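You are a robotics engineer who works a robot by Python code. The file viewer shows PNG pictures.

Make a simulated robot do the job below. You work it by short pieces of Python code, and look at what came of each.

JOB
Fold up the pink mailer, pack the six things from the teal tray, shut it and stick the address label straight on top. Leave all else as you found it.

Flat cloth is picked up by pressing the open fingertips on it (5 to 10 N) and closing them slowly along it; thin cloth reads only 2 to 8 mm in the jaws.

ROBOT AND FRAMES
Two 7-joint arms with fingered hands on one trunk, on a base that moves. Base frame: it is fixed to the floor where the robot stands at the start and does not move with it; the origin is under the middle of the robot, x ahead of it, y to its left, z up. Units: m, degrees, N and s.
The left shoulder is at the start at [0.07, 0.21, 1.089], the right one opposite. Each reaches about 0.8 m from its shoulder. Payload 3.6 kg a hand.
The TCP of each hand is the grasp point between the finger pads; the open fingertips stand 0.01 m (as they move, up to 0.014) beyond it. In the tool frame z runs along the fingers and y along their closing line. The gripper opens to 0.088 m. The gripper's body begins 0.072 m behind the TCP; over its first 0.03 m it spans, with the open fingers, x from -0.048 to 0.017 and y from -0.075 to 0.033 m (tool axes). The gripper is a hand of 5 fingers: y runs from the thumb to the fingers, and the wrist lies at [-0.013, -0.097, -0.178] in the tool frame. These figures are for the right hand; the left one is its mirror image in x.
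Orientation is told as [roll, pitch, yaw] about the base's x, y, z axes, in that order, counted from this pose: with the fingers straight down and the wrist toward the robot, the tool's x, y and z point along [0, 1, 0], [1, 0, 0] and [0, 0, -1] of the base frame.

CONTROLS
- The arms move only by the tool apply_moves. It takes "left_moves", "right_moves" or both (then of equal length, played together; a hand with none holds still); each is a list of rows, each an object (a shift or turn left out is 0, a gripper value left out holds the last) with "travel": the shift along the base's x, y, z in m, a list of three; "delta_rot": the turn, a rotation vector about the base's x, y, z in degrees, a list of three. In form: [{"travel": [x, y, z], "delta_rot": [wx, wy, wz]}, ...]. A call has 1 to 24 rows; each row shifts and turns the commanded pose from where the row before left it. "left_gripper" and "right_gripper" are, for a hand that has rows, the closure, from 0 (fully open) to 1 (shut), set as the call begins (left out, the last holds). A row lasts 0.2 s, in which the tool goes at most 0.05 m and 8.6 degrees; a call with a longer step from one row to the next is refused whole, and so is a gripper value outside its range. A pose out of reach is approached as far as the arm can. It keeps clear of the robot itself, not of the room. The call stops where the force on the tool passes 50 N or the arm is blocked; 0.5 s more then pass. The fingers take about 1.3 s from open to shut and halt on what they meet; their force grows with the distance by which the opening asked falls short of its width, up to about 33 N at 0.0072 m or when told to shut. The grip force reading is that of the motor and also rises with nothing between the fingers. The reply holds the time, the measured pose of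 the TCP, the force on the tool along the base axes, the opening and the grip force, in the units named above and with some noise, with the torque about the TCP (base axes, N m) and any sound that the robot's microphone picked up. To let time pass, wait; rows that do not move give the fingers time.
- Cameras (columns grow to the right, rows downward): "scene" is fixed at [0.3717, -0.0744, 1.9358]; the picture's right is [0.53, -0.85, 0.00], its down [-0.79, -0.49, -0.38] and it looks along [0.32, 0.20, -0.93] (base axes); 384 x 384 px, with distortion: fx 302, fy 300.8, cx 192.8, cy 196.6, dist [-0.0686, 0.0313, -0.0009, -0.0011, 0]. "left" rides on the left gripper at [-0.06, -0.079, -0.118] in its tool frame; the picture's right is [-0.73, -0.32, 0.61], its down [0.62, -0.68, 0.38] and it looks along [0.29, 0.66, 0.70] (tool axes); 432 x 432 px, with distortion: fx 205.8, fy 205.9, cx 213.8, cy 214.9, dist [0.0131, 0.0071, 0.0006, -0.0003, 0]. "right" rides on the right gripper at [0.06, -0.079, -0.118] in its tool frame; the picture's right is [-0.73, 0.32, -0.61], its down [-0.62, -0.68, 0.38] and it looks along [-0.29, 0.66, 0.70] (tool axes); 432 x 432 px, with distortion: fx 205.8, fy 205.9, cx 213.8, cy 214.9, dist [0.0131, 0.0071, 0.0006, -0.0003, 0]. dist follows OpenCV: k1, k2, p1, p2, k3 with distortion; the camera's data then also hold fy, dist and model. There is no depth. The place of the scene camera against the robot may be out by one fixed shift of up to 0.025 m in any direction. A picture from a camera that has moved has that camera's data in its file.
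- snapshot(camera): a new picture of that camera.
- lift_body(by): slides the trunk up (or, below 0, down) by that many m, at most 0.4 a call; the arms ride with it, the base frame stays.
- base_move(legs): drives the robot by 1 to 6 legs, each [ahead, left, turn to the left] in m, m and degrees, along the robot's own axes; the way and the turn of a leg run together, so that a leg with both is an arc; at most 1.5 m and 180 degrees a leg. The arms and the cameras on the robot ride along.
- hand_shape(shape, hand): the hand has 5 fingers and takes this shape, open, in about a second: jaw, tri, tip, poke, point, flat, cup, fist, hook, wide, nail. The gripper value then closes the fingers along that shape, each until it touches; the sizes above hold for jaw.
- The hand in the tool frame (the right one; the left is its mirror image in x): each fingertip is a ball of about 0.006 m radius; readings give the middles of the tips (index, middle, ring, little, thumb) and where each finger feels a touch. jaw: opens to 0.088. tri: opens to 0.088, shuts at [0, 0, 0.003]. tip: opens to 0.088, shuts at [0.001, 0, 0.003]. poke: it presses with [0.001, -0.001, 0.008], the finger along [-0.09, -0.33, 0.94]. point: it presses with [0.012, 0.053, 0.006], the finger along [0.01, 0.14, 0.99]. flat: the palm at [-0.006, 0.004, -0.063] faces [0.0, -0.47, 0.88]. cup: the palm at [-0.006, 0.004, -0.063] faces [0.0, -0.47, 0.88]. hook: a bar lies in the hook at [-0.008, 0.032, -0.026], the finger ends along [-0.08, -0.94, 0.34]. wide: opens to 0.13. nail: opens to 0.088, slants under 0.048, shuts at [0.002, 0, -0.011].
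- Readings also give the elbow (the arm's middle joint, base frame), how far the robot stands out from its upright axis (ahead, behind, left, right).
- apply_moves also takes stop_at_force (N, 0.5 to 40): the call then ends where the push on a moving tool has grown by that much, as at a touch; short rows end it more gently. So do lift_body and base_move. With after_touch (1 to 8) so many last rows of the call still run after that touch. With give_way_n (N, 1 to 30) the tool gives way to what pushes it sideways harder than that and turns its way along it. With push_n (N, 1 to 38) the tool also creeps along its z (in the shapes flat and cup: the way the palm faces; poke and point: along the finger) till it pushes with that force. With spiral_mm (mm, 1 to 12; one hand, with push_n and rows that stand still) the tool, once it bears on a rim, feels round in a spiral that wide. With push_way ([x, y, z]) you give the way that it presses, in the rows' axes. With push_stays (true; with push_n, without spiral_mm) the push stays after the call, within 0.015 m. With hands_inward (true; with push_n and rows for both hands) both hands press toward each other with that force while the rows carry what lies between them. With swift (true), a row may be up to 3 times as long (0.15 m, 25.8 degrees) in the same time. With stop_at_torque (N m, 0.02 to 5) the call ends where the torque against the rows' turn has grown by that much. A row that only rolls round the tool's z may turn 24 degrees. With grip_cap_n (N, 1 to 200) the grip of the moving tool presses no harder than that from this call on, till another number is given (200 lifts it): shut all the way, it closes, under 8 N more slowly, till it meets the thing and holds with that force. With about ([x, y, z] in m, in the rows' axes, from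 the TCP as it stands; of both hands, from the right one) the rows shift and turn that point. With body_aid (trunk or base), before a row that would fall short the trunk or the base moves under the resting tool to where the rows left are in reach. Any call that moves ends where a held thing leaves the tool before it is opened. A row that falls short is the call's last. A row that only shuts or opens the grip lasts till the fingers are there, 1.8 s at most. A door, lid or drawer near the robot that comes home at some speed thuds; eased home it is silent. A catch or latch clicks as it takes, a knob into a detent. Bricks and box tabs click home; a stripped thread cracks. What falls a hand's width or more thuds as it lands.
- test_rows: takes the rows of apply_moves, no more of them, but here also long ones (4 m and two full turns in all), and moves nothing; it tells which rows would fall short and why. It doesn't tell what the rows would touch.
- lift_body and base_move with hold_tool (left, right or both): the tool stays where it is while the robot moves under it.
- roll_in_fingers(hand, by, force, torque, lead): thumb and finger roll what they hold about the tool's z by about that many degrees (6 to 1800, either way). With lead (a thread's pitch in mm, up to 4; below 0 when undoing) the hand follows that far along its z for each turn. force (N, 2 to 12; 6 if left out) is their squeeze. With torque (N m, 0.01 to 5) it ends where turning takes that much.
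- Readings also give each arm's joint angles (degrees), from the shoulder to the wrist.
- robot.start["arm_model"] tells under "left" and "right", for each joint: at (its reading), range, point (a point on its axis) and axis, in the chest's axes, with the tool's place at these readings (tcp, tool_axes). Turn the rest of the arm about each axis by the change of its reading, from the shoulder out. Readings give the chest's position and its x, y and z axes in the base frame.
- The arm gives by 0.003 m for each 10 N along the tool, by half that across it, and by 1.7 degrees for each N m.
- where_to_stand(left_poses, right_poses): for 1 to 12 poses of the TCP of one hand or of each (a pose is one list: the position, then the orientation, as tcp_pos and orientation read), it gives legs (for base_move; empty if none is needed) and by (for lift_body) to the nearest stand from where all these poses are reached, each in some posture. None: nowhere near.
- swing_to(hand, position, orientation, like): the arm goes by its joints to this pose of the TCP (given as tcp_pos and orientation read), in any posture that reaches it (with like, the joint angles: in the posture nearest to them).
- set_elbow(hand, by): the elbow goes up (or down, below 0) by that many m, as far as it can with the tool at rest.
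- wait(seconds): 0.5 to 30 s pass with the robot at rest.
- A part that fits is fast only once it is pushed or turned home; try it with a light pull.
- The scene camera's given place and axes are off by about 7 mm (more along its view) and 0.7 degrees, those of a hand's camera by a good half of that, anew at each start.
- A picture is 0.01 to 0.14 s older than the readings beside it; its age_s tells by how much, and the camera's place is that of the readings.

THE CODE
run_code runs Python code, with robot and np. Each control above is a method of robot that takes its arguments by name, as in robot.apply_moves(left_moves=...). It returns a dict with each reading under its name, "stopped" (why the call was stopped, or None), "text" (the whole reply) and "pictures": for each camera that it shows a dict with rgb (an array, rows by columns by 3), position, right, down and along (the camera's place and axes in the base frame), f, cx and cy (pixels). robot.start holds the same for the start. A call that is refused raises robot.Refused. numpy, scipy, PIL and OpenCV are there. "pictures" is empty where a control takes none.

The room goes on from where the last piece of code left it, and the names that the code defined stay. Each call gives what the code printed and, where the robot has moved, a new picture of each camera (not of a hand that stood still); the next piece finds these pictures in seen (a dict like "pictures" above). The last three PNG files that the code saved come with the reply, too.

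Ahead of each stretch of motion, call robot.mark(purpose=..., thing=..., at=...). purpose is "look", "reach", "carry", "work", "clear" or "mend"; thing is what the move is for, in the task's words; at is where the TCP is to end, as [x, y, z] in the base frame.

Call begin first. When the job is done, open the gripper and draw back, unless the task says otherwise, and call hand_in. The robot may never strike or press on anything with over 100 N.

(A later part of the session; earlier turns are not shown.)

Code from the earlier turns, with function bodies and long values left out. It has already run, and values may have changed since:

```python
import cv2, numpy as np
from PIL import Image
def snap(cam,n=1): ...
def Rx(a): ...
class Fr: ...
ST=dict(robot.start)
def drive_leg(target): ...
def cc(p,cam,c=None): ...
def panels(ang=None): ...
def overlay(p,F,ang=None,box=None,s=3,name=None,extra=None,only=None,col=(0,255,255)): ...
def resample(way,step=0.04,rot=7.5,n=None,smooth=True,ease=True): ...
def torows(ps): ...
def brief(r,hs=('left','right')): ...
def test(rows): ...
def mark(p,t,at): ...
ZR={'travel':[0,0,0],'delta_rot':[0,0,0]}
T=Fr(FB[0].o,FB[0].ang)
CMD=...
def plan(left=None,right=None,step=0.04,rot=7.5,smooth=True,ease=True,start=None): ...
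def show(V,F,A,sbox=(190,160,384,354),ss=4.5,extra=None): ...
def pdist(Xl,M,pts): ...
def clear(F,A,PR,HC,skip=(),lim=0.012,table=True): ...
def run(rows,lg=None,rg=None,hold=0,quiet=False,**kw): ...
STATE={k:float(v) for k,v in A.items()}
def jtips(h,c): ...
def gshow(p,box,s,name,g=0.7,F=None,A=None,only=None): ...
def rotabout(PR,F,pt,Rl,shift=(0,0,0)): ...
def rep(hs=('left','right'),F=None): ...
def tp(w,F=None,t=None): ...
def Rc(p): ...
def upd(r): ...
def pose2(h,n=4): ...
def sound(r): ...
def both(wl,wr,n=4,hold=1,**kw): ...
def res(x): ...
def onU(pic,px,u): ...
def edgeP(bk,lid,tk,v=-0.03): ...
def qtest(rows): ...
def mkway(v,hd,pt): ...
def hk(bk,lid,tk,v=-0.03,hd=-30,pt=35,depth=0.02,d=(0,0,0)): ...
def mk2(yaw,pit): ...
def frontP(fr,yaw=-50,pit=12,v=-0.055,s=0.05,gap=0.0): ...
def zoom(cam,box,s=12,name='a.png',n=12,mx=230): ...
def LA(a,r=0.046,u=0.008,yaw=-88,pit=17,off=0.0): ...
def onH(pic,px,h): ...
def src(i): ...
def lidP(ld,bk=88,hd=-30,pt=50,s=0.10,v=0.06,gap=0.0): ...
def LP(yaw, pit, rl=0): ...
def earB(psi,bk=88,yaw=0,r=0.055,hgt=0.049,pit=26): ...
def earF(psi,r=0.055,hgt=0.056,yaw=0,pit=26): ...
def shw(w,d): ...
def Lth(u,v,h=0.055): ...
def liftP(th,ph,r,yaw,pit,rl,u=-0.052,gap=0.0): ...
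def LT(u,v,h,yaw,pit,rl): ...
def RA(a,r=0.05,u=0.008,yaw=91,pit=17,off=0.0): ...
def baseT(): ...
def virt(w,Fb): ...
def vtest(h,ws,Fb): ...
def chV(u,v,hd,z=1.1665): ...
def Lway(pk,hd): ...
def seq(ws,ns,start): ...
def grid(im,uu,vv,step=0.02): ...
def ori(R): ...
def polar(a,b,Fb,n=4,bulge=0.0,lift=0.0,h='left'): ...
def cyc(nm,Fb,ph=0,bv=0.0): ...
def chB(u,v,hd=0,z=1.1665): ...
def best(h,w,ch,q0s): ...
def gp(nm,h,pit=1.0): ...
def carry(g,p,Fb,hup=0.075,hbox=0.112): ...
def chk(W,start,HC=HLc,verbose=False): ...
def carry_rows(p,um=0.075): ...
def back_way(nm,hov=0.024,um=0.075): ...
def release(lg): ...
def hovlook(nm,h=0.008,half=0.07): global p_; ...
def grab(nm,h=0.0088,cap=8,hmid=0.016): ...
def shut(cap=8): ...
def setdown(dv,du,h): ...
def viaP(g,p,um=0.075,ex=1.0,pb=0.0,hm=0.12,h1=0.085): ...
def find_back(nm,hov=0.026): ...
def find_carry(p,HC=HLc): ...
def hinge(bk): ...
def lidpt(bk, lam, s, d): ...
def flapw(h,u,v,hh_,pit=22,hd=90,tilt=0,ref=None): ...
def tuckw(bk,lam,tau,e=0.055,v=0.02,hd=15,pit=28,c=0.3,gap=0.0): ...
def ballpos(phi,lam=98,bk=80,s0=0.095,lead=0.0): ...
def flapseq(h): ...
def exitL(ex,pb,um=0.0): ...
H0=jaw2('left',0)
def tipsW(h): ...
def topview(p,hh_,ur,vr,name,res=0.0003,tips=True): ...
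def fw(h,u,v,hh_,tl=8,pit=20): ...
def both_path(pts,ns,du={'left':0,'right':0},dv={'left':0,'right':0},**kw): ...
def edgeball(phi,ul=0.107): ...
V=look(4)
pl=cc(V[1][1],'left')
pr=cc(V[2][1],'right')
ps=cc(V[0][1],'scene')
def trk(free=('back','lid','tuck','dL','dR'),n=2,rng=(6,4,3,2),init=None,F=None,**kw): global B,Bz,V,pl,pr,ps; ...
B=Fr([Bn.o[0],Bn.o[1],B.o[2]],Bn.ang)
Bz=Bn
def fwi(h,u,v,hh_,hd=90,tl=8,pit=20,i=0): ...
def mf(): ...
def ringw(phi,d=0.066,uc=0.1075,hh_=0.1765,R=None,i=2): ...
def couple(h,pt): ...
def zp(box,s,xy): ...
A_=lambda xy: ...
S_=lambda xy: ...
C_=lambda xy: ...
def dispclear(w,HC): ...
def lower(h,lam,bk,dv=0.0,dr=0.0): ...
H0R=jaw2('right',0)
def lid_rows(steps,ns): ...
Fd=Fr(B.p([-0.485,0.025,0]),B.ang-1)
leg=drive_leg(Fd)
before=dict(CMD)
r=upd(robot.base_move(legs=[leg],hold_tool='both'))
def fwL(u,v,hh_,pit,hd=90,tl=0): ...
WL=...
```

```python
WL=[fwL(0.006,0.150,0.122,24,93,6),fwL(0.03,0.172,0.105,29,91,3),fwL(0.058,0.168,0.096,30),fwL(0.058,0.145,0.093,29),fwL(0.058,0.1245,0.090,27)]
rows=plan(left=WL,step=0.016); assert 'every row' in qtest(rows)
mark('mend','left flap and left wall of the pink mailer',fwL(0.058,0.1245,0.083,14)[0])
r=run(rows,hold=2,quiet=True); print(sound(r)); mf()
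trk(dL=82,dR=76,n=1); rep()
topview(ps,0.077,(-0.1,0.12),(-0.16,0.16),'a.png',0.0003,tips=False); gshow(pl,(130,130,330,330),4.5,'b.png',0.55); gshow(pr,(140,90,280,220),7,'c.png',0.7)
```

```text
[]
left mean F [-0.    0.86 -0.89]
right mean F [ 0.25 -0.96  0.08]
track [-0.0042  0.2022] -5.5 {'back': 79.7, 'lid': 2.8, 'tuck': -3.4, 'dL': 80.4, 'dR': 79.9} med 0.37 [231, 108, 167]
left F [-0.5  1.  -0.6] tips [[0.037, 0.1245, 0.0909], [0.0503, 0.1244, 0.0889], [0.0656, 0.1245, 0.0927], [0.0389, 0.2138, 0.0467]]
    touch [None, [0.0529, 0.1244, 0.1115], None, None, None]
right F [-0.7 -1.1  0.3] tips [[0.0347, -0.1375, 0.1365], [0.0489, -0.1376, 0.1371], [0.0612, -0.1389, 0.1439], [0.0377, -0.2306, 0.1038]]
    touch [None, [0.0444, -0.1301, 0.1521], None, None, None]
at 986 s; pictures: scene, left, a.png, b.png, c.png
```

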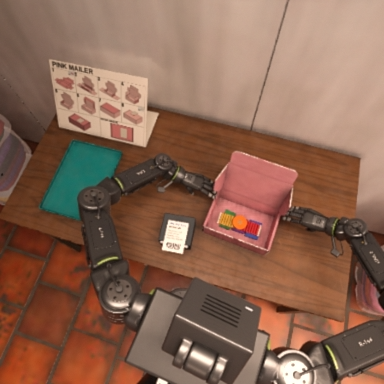

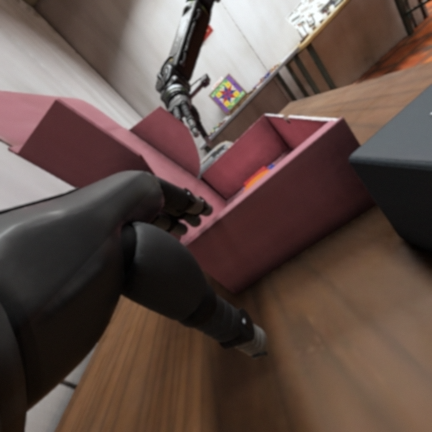

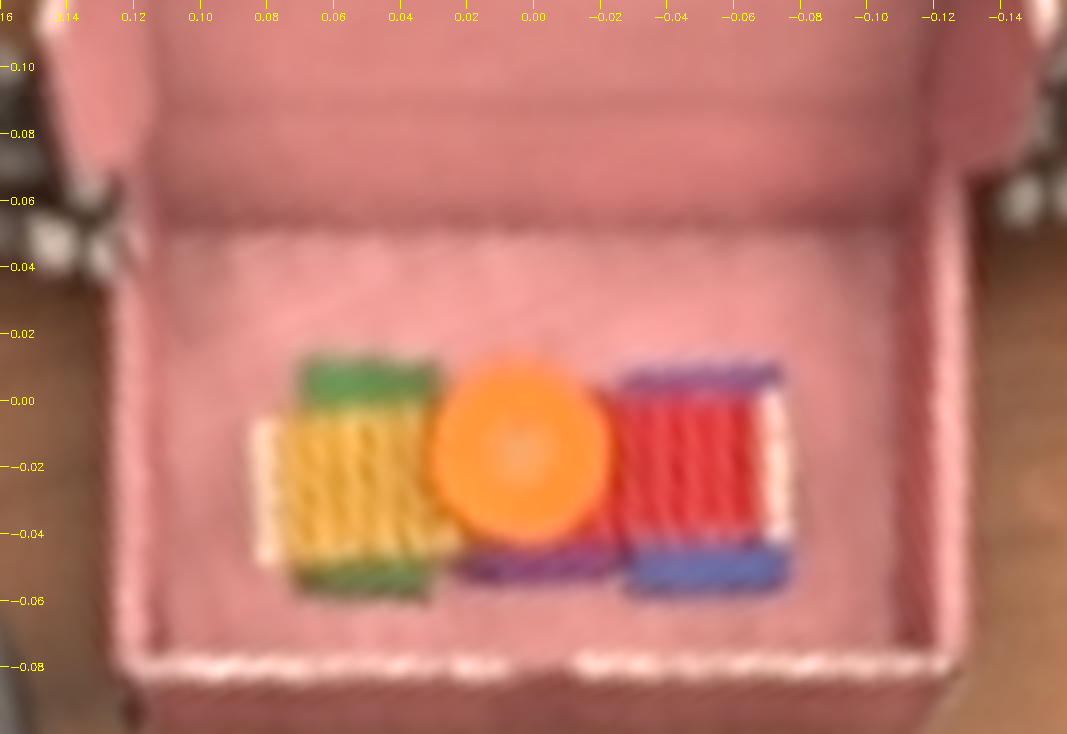

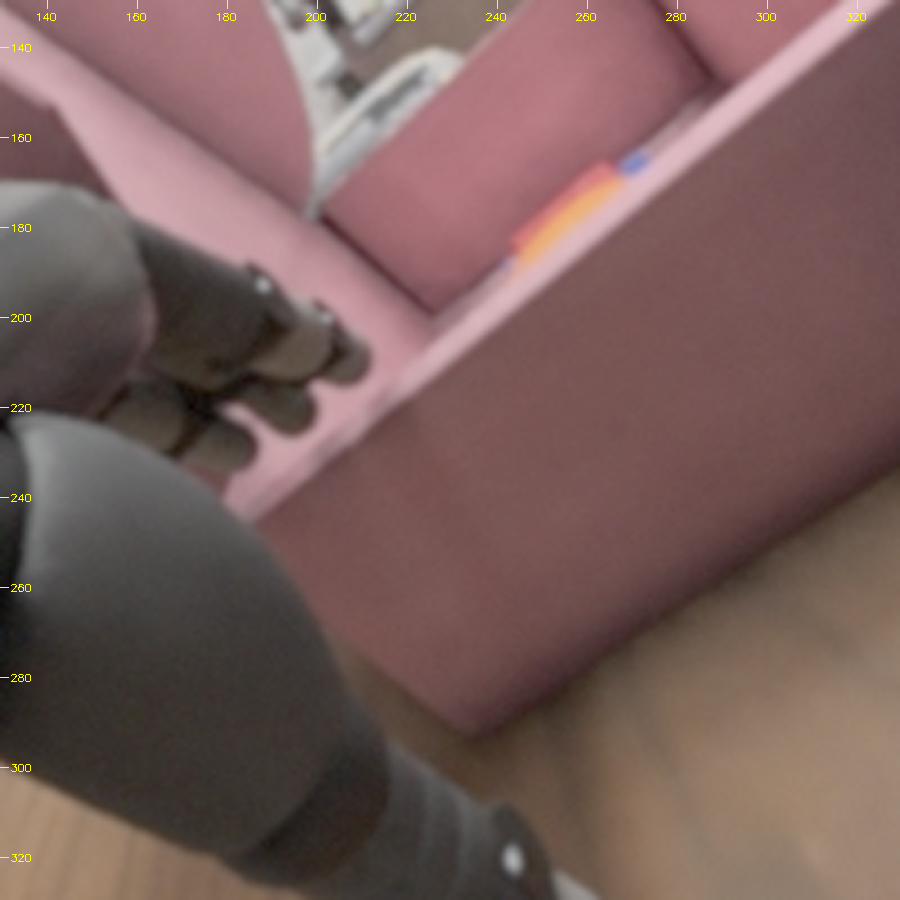

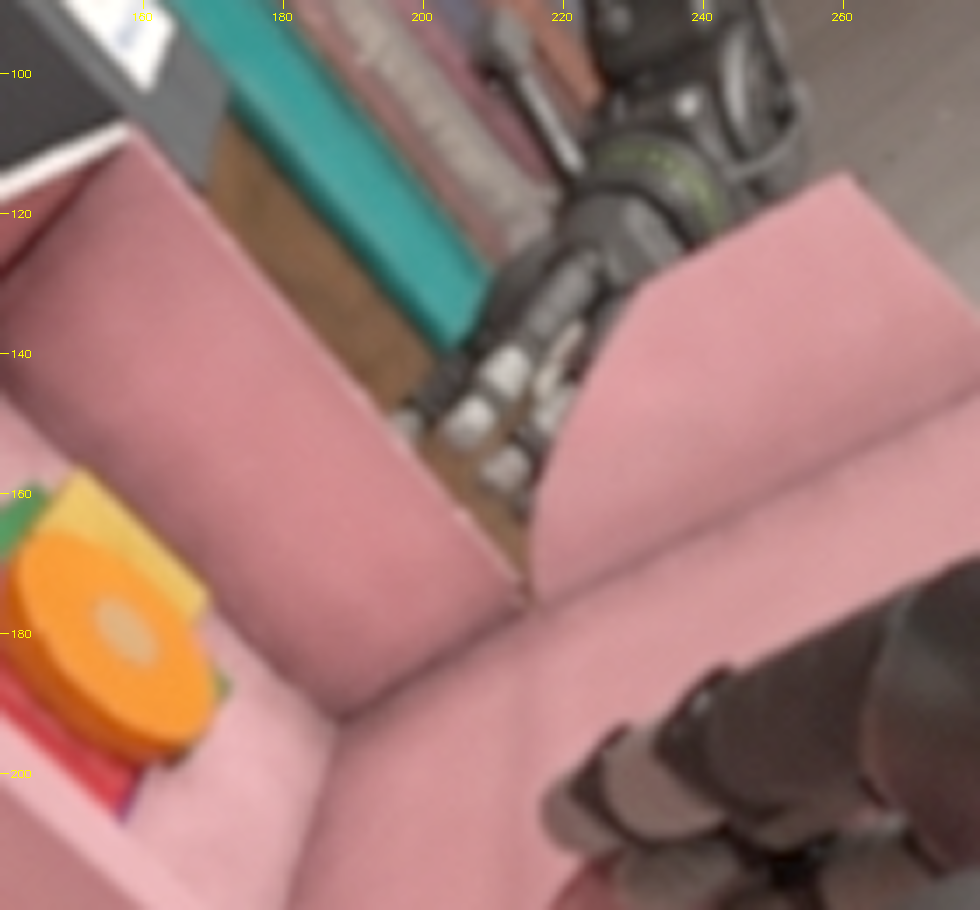

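```python
B=Fr(B.p([0,-0.0015,0]),B.ang); Bz=Fr(B.o-[0,0,0.003],B.ang)
CMD['left']=pose2('left',2)
mark('work','left wall of the pink mailer',fwL(0.052,0.1235,0.083,15)[0])
W=[fwL(0.052,0.1235,0.086,25),fwL(0.052,0.1235,0.083,25),fwL(0.052,0.1235,0.080,25),fwL(0.052,0.1235,0.077,25)]
r=run({'left':torows([CMD['left']]+W)},stop_at_force=5,quiet=True); rep(('left',))
```

```text
t 991.4 stopped: stopped in row 4 (left hand): the force on the tool changed by as much as was asked; the commanded pose now lies on the row's line, as far along as the tool got
  left [0.775, 0.1388, 0.8473] [0.2, -25.2, -79.4] F [-0.1, 2.2, 3.6] M [-0.21, -0.08, 0.05] open 0.0882 grip 0.1 q [69.6, 47.4, -94.8, 70.5, -26.1, 57.6, 78.4]
  | left_touch: [-, [0.0086, 0.0535, 0.0088], [0.0222, 0.0564, -0.0123], -, -]
  | right_touch: [-, [-0.0064, 0.06, -0.0086], -, -, -]
  | left joints allow a turn about the tool's z of: [30.0, -230.0]
  | stopped in row 4 (left hand): the force on the tool changed by as much as was asked; the commanded pose now lies on the row's line, as far along as the tool got
  err left [-0.1 -0.   0.1] [-0. -0. -0.]
left F [0.3 2.2 3.6] tips [[0.0395, 0.1256, 0.0831], [0.0526, 0.1246, 0.0836], [0.0669, 0.1256, 0.0846], [0.0444, 0.2161, 0.0416]]
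    touch [None, [0.0526, 0.1196, 0.0786], [0.0662, 0.1261, 0.0989], None, None]
at 994 s; pictures: scene, left
```

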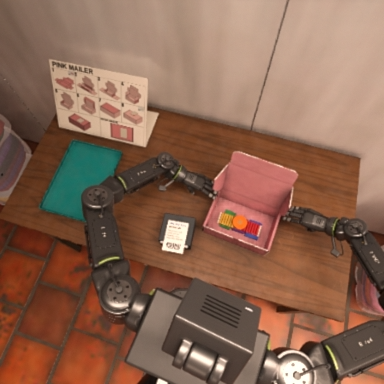

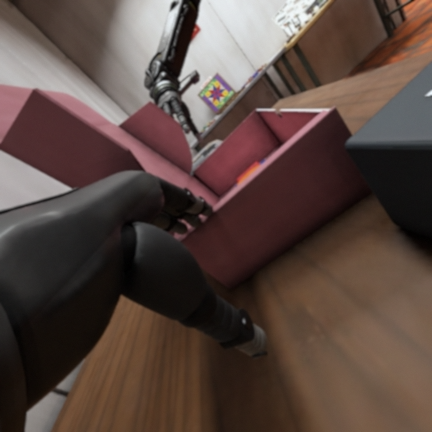

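```python
ps=cc(snap('scene',4),'scene'); pl=cc(snap('left',3),'left')
c=topview(ps,0.078,(-0.1,0.11),(0.07,0.17),'a.png',0.0002,tips=False); c2=topview(ps,0.078,(-0.1,0.11),(-0.17,-0.07),'a.png',0.0002,tips=False); Image.fromarray(np.hstack([c,c2])).save('a.png')
ln=lambda v,h_:[B.p([-0.08,v,h_]),B.p([0.08,v,h_])]
q=dict(pl); q['rgb']=(255*(pl['rgbf']/255.)**0.5).astype(np.uint8); overlay(q,None,None,(160,110,360,300),5,'b.png',extra=[ln(0.1285,0.077),ln(0.1285,-0.003)])
r=upd(robot.wait(seconds=0.5)); rep(('left',)); mf()
```

```text
left F [-0.2  2.5  4.3] tips [[0.0389, 0.1261, 0.0831], [0.0521, 0.1251, 0.0818], [0.0664, 0.1276, 0.0848], [0.0437, 0.2166, 0.0417]]
    touch [None, [0.0516, 0.1213, 0.0768], [0.0647, 0.1269, 0.0993], None, None]
left mean F [0.29 1.94 4.03]
right mean F [-0.46 -1.    0.15]
at 1002 s; pictures: scene, a.png, b.png
```

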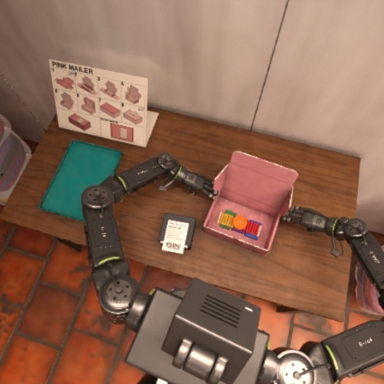

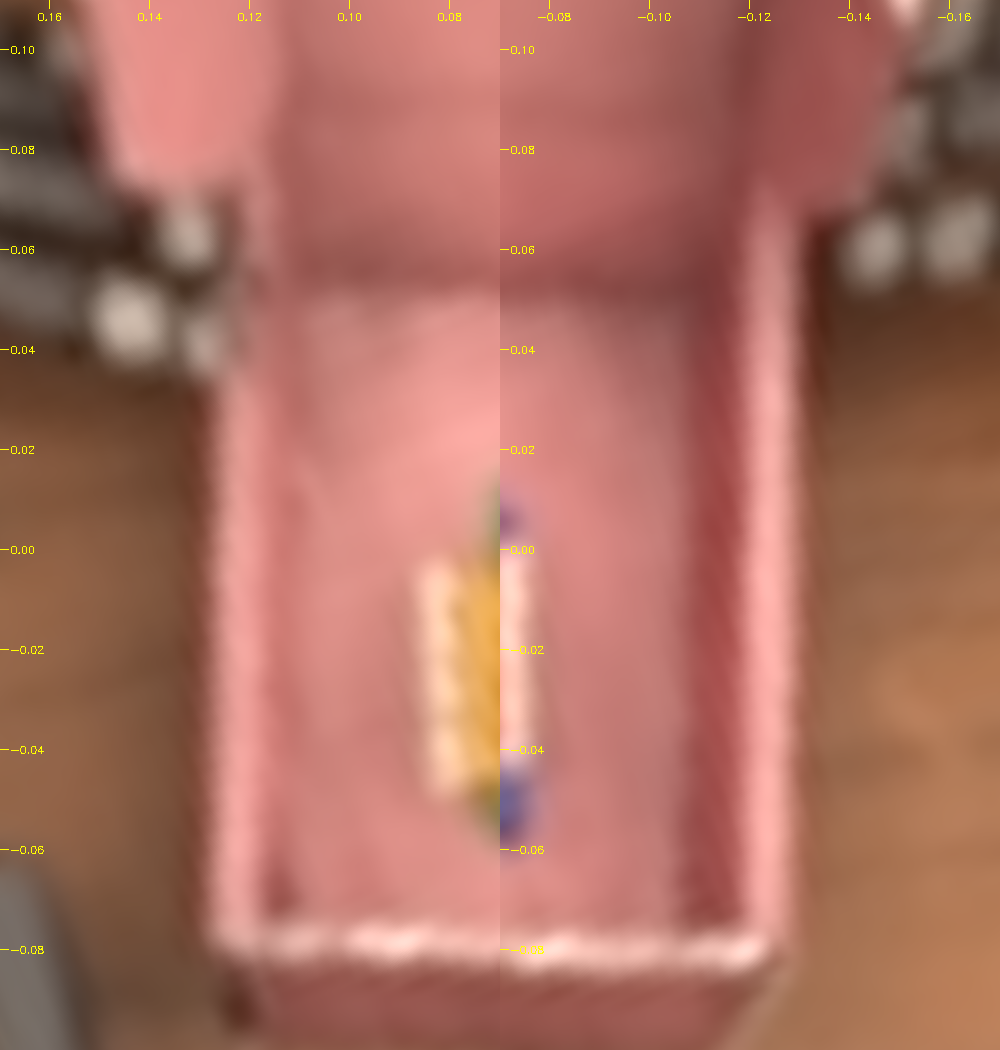

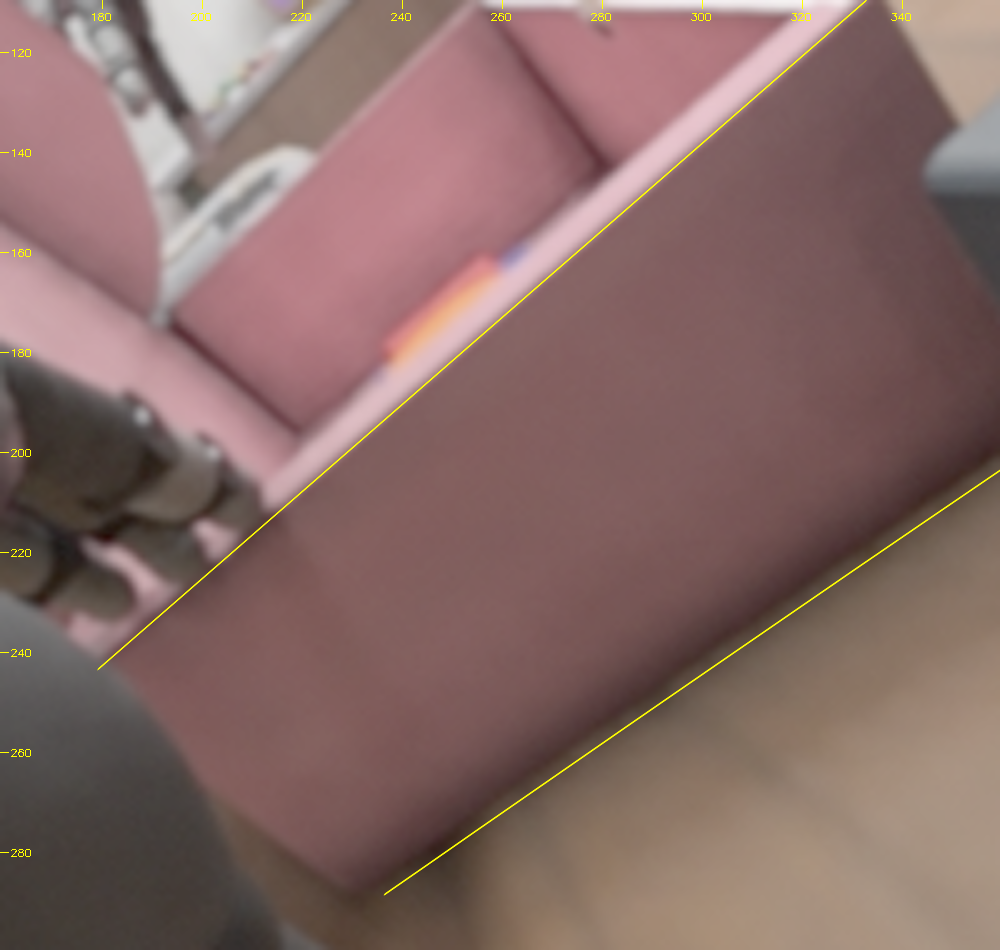

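```python
CMD['left']=pose2('left',2); m=tp(CMD['left'],B,jtips('left',0))[1]; print(m)
W=[fwL(0.052,m[1]-0.001,m[2]+0.003,24),fwL(0.052,m[1]-0.0045,m[2]+0.0035,21),fwL(0.052,m[1]-0.0045,m[2]+0.001,20),fwL(0.052,m[1]-0.0045,m[2]-0.0025,20)]
r=run({'left':torows([CMD['left']]+W)},hold=2,quiet=True); mf(); rep(('left',))
```

```text
[0.0526 0.1259 0.0823]
left mean F [-0.92  4.29  7.2 ]
right mean F [-0.18 -1.13  0.1 ]
left F [-0.4  3.7  7.1] tips [[0.0395, 0.1223, 0.0833], [0.0527, 0.121, 0.0836], [0.0677, 0.1235, 0.0852], [0.0445, 0.216, 0.0497]]
    touch [None, [0.0515, 0.116, 0.0779], None, None, None]
at 1008 s; pictures: scene, left
```

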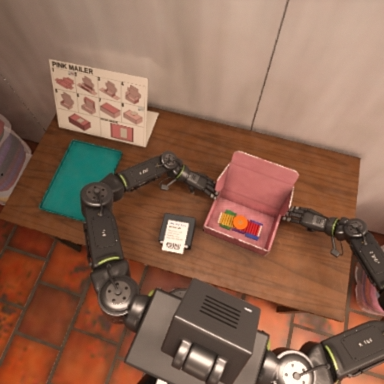

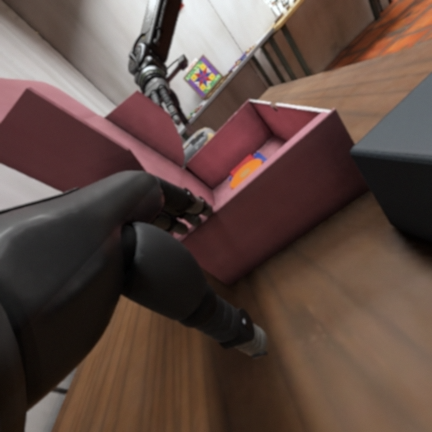

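```python
ps=cc(snap('scene',4),'scene'); pl=cc(snap('left',3),'left')
c=topview(ps,0.078,(-0.1,0.11),(0.07,0.17),'a.png',0.0002,tips=True); c2=topview(ps,0.078,(-0.1,0.11),(-0.17,-0.07),'a.png',0.0002,tips=False); Image.fromarray(np.hstack([c,c2])).save('a.png')
q=dict(pl); q['rgb']=(255*(pl['rgbf']/255.)**0.5).astype(np.uint8); overlay(q,None,None,(150,160,270,280),8,'b.png',extra=[ln(0.1245,-0.003)])
r=upd(robot.wait(seconds=0.5)); rep(('left',)); mf()
```

```text
left F [-1.2  3.1 10.1] tips [[0.0392, 0.121, 0.0838], [0.0525, 0.1207, 0.0825], [0.0674, 0.1221, 0.0857], [0.0444, 0.2147, 0.0501]]
    touch [None, [0.051, 0.1167, 0.0776], None, None, None]
left mean F [-1.41  2.92  9.8 ]
right mean F [ 0.47 -0.81 -0.17]
at 1021 s; pictures: scene, a.png, b.png
```

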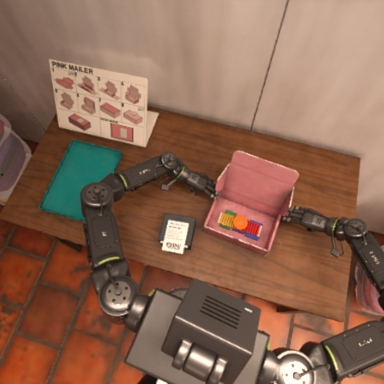

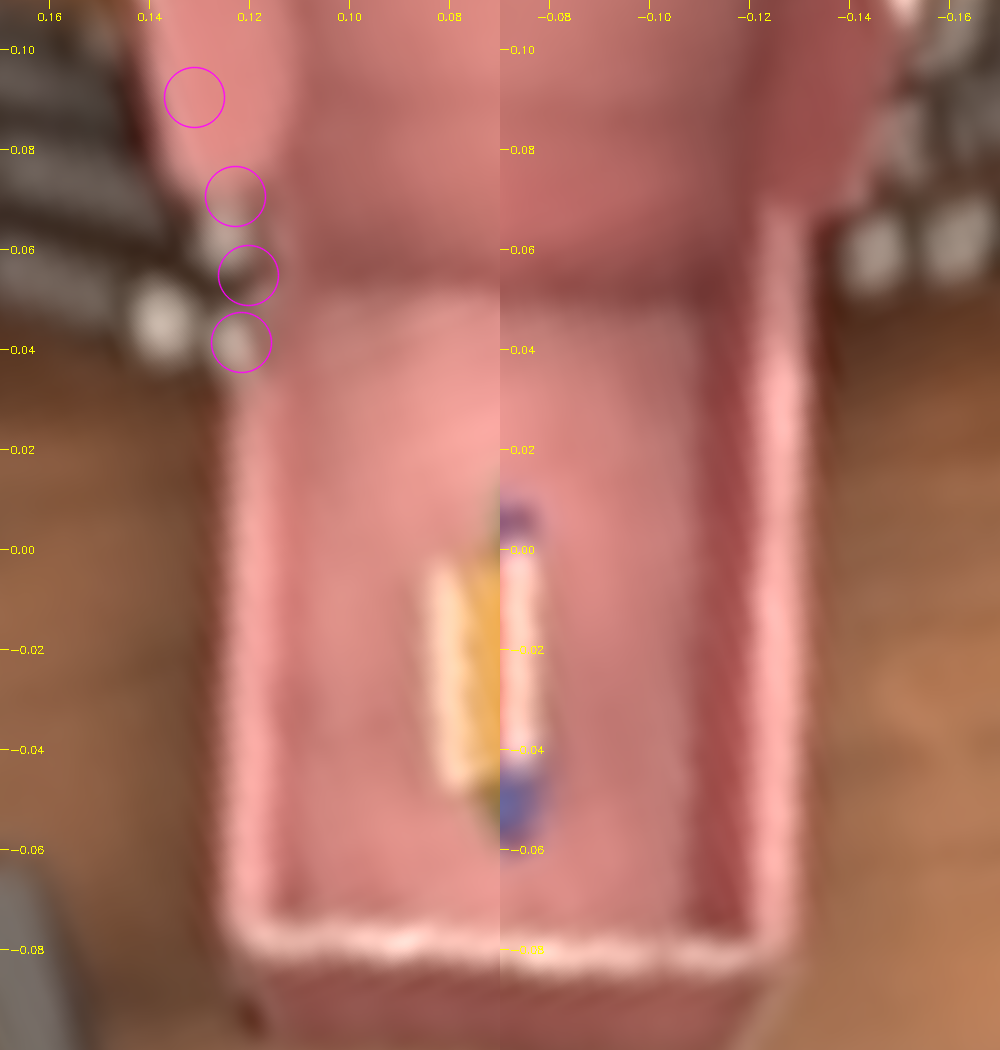

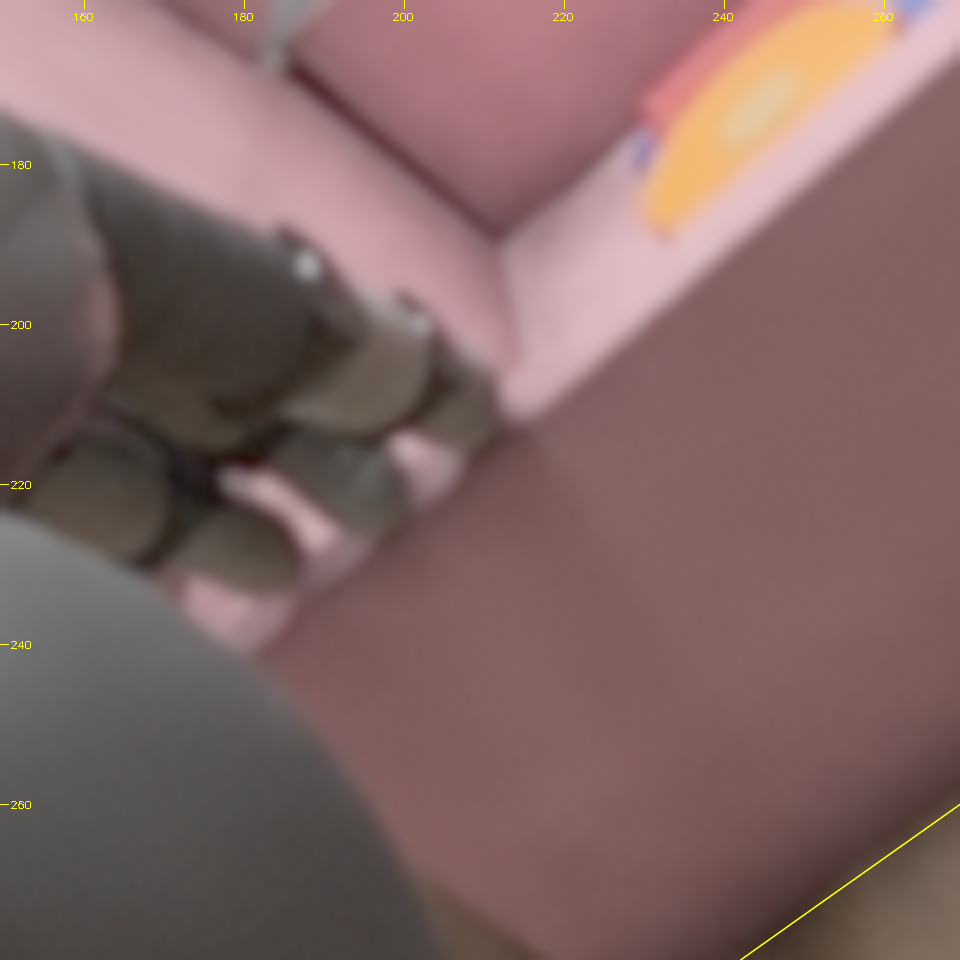

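```python
trk()
print({k:round(float(v),1) for k,v in STATE.items()}, T.inv(B.o).round(4), round(B.ang-T.ang,2))
show(V,Bz,STATE,(190,130,340,280),5.5)
rep()
```

```text
track [-0.0037  0.1997] -6.6 {'back': 80.0, 'lid': 1.6, 'tuck': -2.8, 'dL': 75.2, 'dR': 83.7} med 0.4 [231, 89, 181]
{'back': 80.0, 'front': 89.0, 'lid': 1.6, 'tuck': -2.8, 'dL': 75.2, 'dR': 83.7, 'eBL': 90.0, 'eBR': 90.0, 'eFL': 90.0, 'eFR': 90.0, 'sL': 90.0, 'sR': 90.0, 'iL': 180.0, 'iR': 180.0} [-0.0037  0.1997  0.    ] -6.63
left F [-1.2  3.  10.1] tips [[0.0363, 0.1228, 0.0838], [0.0496, 0.1228, 0.0825], [0.0645, 0.1244, 0.0857], [0.0396, 0.2166, 0.0501]]
    touch [None, [0.0482, 0.1187, 0.0776], None, None, None]
right F [ 1.4 -0.7 -0.5] tips [[0.0372, -0.1344, 0.1367], [0.0523, -0.134, 0.1391], [0.0637, -0.1353, 0.1442], [0.0421, -0.2275, 0.1042]]
    touch [None, [0.0482, -0.1272, 0.1532], None, None, None]
at 1028 s; pictures: a.png, b.png, c.png
```

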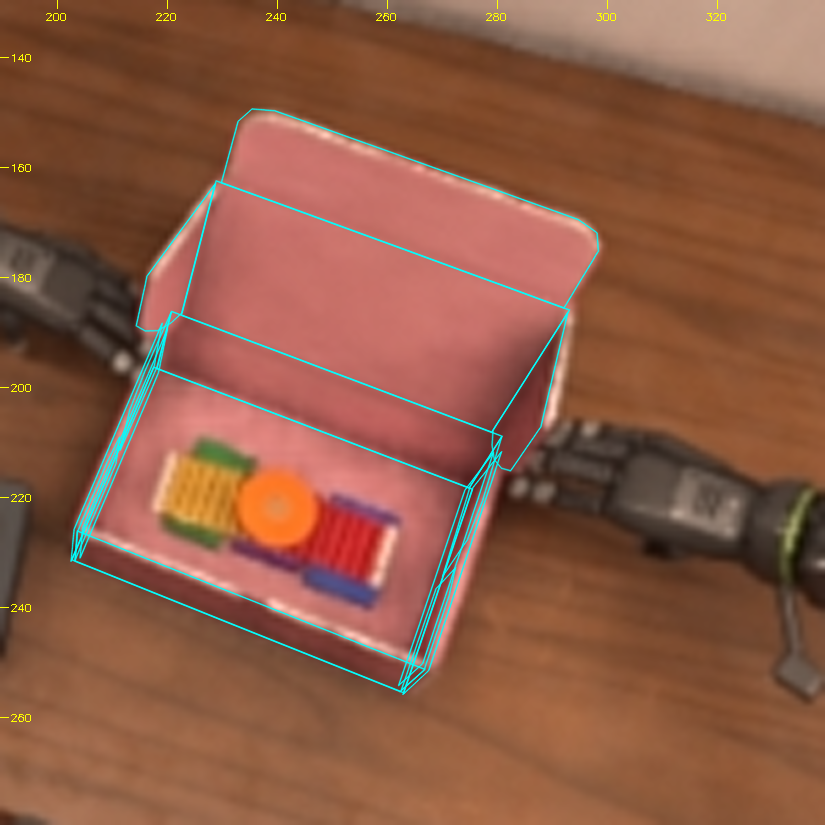

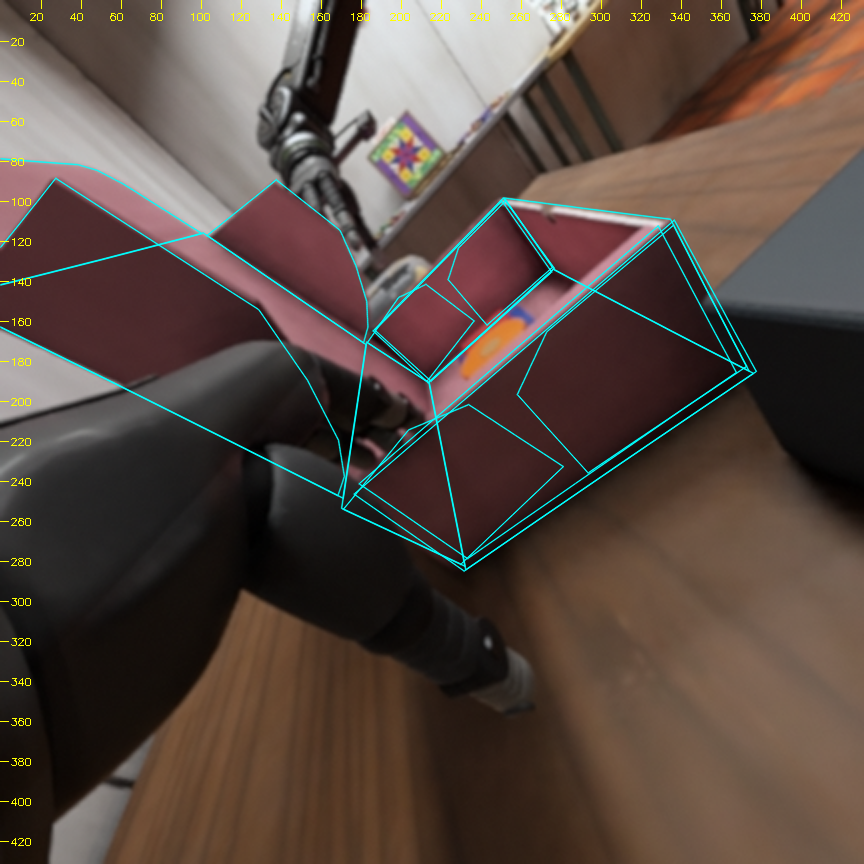

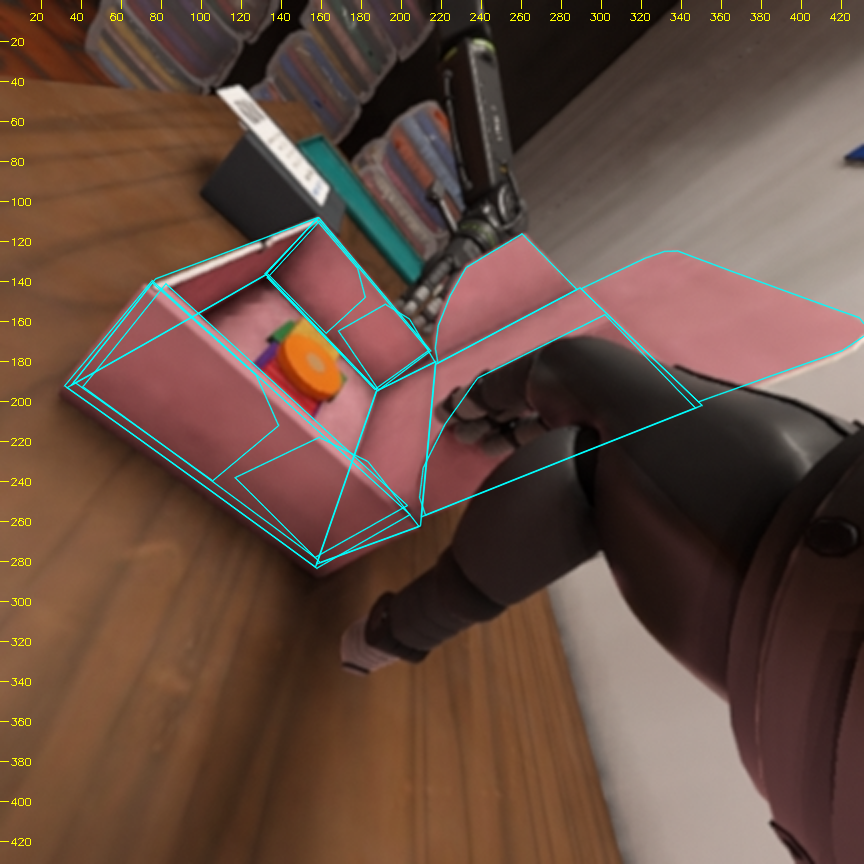

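```python
def flapang(w,HC,side='dR',A=None,dv=0.0):
    A=dict(A or STATE); X=Bz.inv(w[0]+HC[0]@w[1].T)-[0,dv,0]
    for ph in np.arange(179,30,-1.0):
        A[side]=ph; M,pts=panels(A)[side]; d,q=pdist(X,M,pts); d=d-HC[1]-0.001; i=d.argmin()
        if d[i]<0:
            loc=(np.linalg.inv(M)@np.r_[X[i],1])[:3]
            return ph,str(HC[2][i]),loc.round(3).tolist()
print(flapang(CMD['right'],H0R,dv=-0.002))
def arcR(ph,hd,rho=0.052,h=0.126,pit=20,tl=0,lean=0.0):
    p=np.radians(ph); H=np.array([0.1005+lean,-0.1165]); c=H+rho*np.array([-np.sin(p),-np.cos(p)])+0.0075*np.array([np.cos(p),-np.sin(p)])
    return fwi('right',c[0],-c[1],h,hd,tl,pit,1)
for ph,hd,tl in[(85,86,8),(100,76,8),(115,64,6),(130,52,4),(145,42,2),(160,32,0),(168,28,0)]:
    w=arcR(ph,hd,tl=tl)
    print(ph,hd,flapang(w,H0R,dv=-0.002),clear(Bz,STATE,w,H0R,skip=('dR',),lim=0.02),B.inv(w[0]+jtips('right',0)[[1,4]]@w[1].T).round(3).tolist())
W=[arcR(ph,hd,tl=tl) for ph,hd,tl in[(100,76,8),(115,64,6),(130,52,4),(145,42,2),(160,32,0),(168,28,0)]]
rows=plan(right=W,step=0.015,rot=7)
print(len(rows['right'])); print(test(rows))
print(ST['right_joints'] if 'right_joints' in ST else [k for k in ST])
```

```text
(np.float64(79.0), 'f1', [0.058, -0.055, -0.007])
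85 86 (np.float64(85.0), 'f1', [0.046, -0.053, -0.007]) {} [[0.049, -0.129, 0.126], [0.038, -0.222, 0.092]]
100 76 (np.float64(99.0), 'f1', [0.045, -0.053, -0.007]) {} [[0.048, -0.115, 0.126], [0.021, -0.205, 0.09]]
115 64 (np.float64(114.0), 'f1', [0.046, -0.053, -0.007]) {} [[0.05, -0.101, 0.126], [0.004, -0.182, 0.089]]
130 52 (np.float64(129.0), 'f1', [0.046, -0.053, -0.007]) {} [[0.056, -0.089, 0.126], [-0.007, -0.158, 0.089]]
145 42 (np.float64(143.0), 'f1', [0.048, -0.053, -0.007]) {'eFR': (18, 't0'), 'sR': (9, 't0'), 'iR': (13, 't0')} [[0.065, -0.078, 0.126], [-0.011, -0.135, 0.091]]
160 32 (np.float64(160.0), 'f2', [0.053, -0.039, -0.007]) {'lid': (14, 'f2'), 'eFR': (19, 't0'), 'sR': (13, 't0'), 'iR': (10, 't0')} [[0.076, -0.07, 0.126], [-0.009, -0.113, 0.094]]
168 28 (np.float64(169.0), 'f2', [0.054, -0.039, -0.007]) {'lid': (8, 'f2'), 'sR': (19, 't0'), 'iR': (15, 't0')} [[0.082, -0.067, 0.126], [-0.005, -0.104, 0.094]]
10
TEST 10 rows: every row is in reach
right fingertips at the last pose, as now bent (base frame): [[0.848, -0.08, 0.91], [0.857, -0.09, 0.91], [0.866, -0.101, 0.913], [0.867, -0.117, 0.927], [0.777, -0.141, 0.877]]
every row is in reach
right fingertips at the last pose, as now bent (base frame): [[0.848, -0.08, 0.91], [0.857, -0.09, 0.91], [0.866, -0.101, 0.913], [0.867, -0.117, 0.927], [0.777, -0.141, 0.877]]
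['stopped', 'text', 'time_s', 'left_tcp_pos', 'left_orientation', 'left_wrist_force', 'left_moment', 'left_opening', 'left_finger_force', 'left_shape', 'left_fingertips', 'left_joint angles', 'left_elbow', 'right_tcp_pos', 'right_orientation', 'right_wrist_force', 'right_moment', 'right_opening', 'right_finger_force', 'right_shape', 'right_fingertips', 'right_joint angles', 'right_elbow', 'trunk travel left (down, up)', 'robot x, y, heading', 'stands out', 'chest position', 'chest axes', 'pictures', 'arm_model', "left joints allow a turn about the tool's z of", 'stopped in row 7 (left hand)', 'left_still pressing with', 'left_touch', "right joints allow a turn about the tool's z of", 'right_touch', 'right_still pressing with', 'left hand out of reach, approached as far as the arm can', 'stopped in row 4 (left hand)', 'stopped in row 5 (left hand)', 'stopped in row 4 (right hand)', 'heard', 'stopped in row 6 (left hand)', 'stopped in row 3 (left hand)', 'left_mean force', 'right_mean force']
at 1030 s; pictures: scene
```

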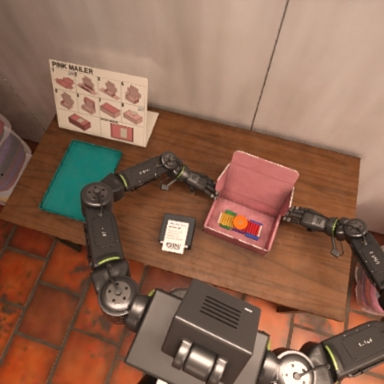

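```python
tL=jtips('left',0)[1]
cur=B.inv(CMD['left'][0]+CMD['left'][1]@tL); print('L cmd tip',cur.round(4))
wl=rotabout(CMD['left'],B,cur,Rx(-4),[0,-0.0005,-0.0012])
print('new L z axis',(B.R.T@wl[1][:,2]).round(3),'old',(B.R.T@CMD['left'][1][:,2]).round(3))
if (B.R.T@wl[1][:,2])[2]>(B.R.T@CMD['left'][1][:,2])[2]: wl=rotabout(CMD['left'],B,cur,Rx(4),[0,-0.0005,-0.0012])
print('new L z axis',(B.R.T@wl[1][:,2]).round(3), B.inv(wl[0]+wl[1]@tL).round(4))
print(clear(Bz,{**STATE,'dL':88},wl,H0,lim=0.015))
W=[arcR(ph,hd,h=h_,tl=tl) for ph,hd,tl,h_ in[(100,76,8,.138),(115,64,6,.137),(130,52,4,.136),(145,42,2,.135),(160,32,0,.135)]]
rr=plan(right=W,step=0.012,rot=6)['right']; N=len(rr)
lr=torows(seq([wl],[4],CMD['left']))+[ZR]*(N-4)
rows={'left':lr,'right':rr}; print(N,qtest(rows))
```

```text
L cmd tip [0.0489 0.1232 0.0798]
new L z axis [ 0.007 -0.407 -0.914] old [ 0.007 -0.342 -0.94 ]
new L z axis [ 0.007 -0.276 -0.961] [0.0489 0.1227 0.0786]
{'dL': (6, 'f2m'), 'eBL': (-7, 'f1'), 'sL': (-4, 'f1'), 'iL': (-2, 'f1')}
11 every row is in reach
at 1032 s; pictures: scene
```

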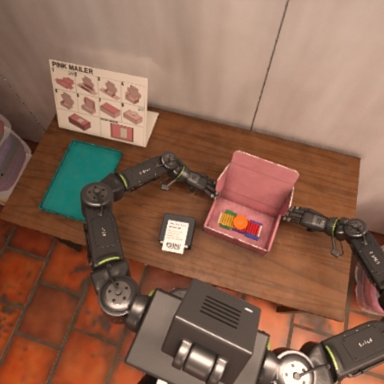

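```python
mark('work','right side flap of the pink mailer lid',W[-1][0])
r=run(rows,hold=2,quiet=True); print(sound(r)); rep(); mf(); print(ST['right_joint angles'])
trk(n=1,dR=150,dL=80,lid=-3)
print({k:round(float(v),1) for k,v in STATE.items()}, T.inv(B.o).round(4), round(B.ang-T.ang,2))
show(V,Bz,STATE,(190,130,340,280),5.5)
```

```text
[]
left F [ 0.4  3.  10.4] tips [[0.0361, 0.1222, 0.0845], [0.0493, 0.1214, 0.0829], [0.0642, 0.1238, 0.0865], [0.039, 0.218, 0.057]]
    touch [None, [0.0486, 0.1177, 0.0772], [0.0643, 0.1211, 0.1009], None, None]
right F [-1.8 -0.7  0.3] tips [[0.0685, -0.0576, 0.135], [0.0776, -0.0699, 0.1354], [0.0833, -0.0804, 0.1389], [-0.0078, -0.1112, 0.1025]]
    touch [None, [0.0831, -0.0663, 0.1325], [0.0906, -0.081, 0.1344], None, None]
left mean F [0.32 2.27 9.62]
right mean F [-1.18 -0.79  0.12]
[100.9, 45.9, -129.4, 120.7, 4.9, -37.2, 98.7]
track [-0.0014  0.1972] -5.4 {'back': 80.6, 'lid': -2.7, 'tuck': -1.9, 'dL': 77.7, 'dR': 153.4} med 0.43 [192, 71, 91]
{'back': 80.6, 'front': 89.0, 'lid': -2.7, 'tuck': -1.9, 'dL': 77.7, 'dR': 153.4, 'eBL': 90.0, 'eBR': 90.0, 'eFL': 90.0, 'eFR': 90.0, 'sL': 90.0, 'sR': 90.0, 'iL': 180.0, 'iR': 180.0} [-0.0014  0.1972  0.    ] -5.44
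at 1039 s; pictures: scene, right, left, a.png, b.png, c.png
```

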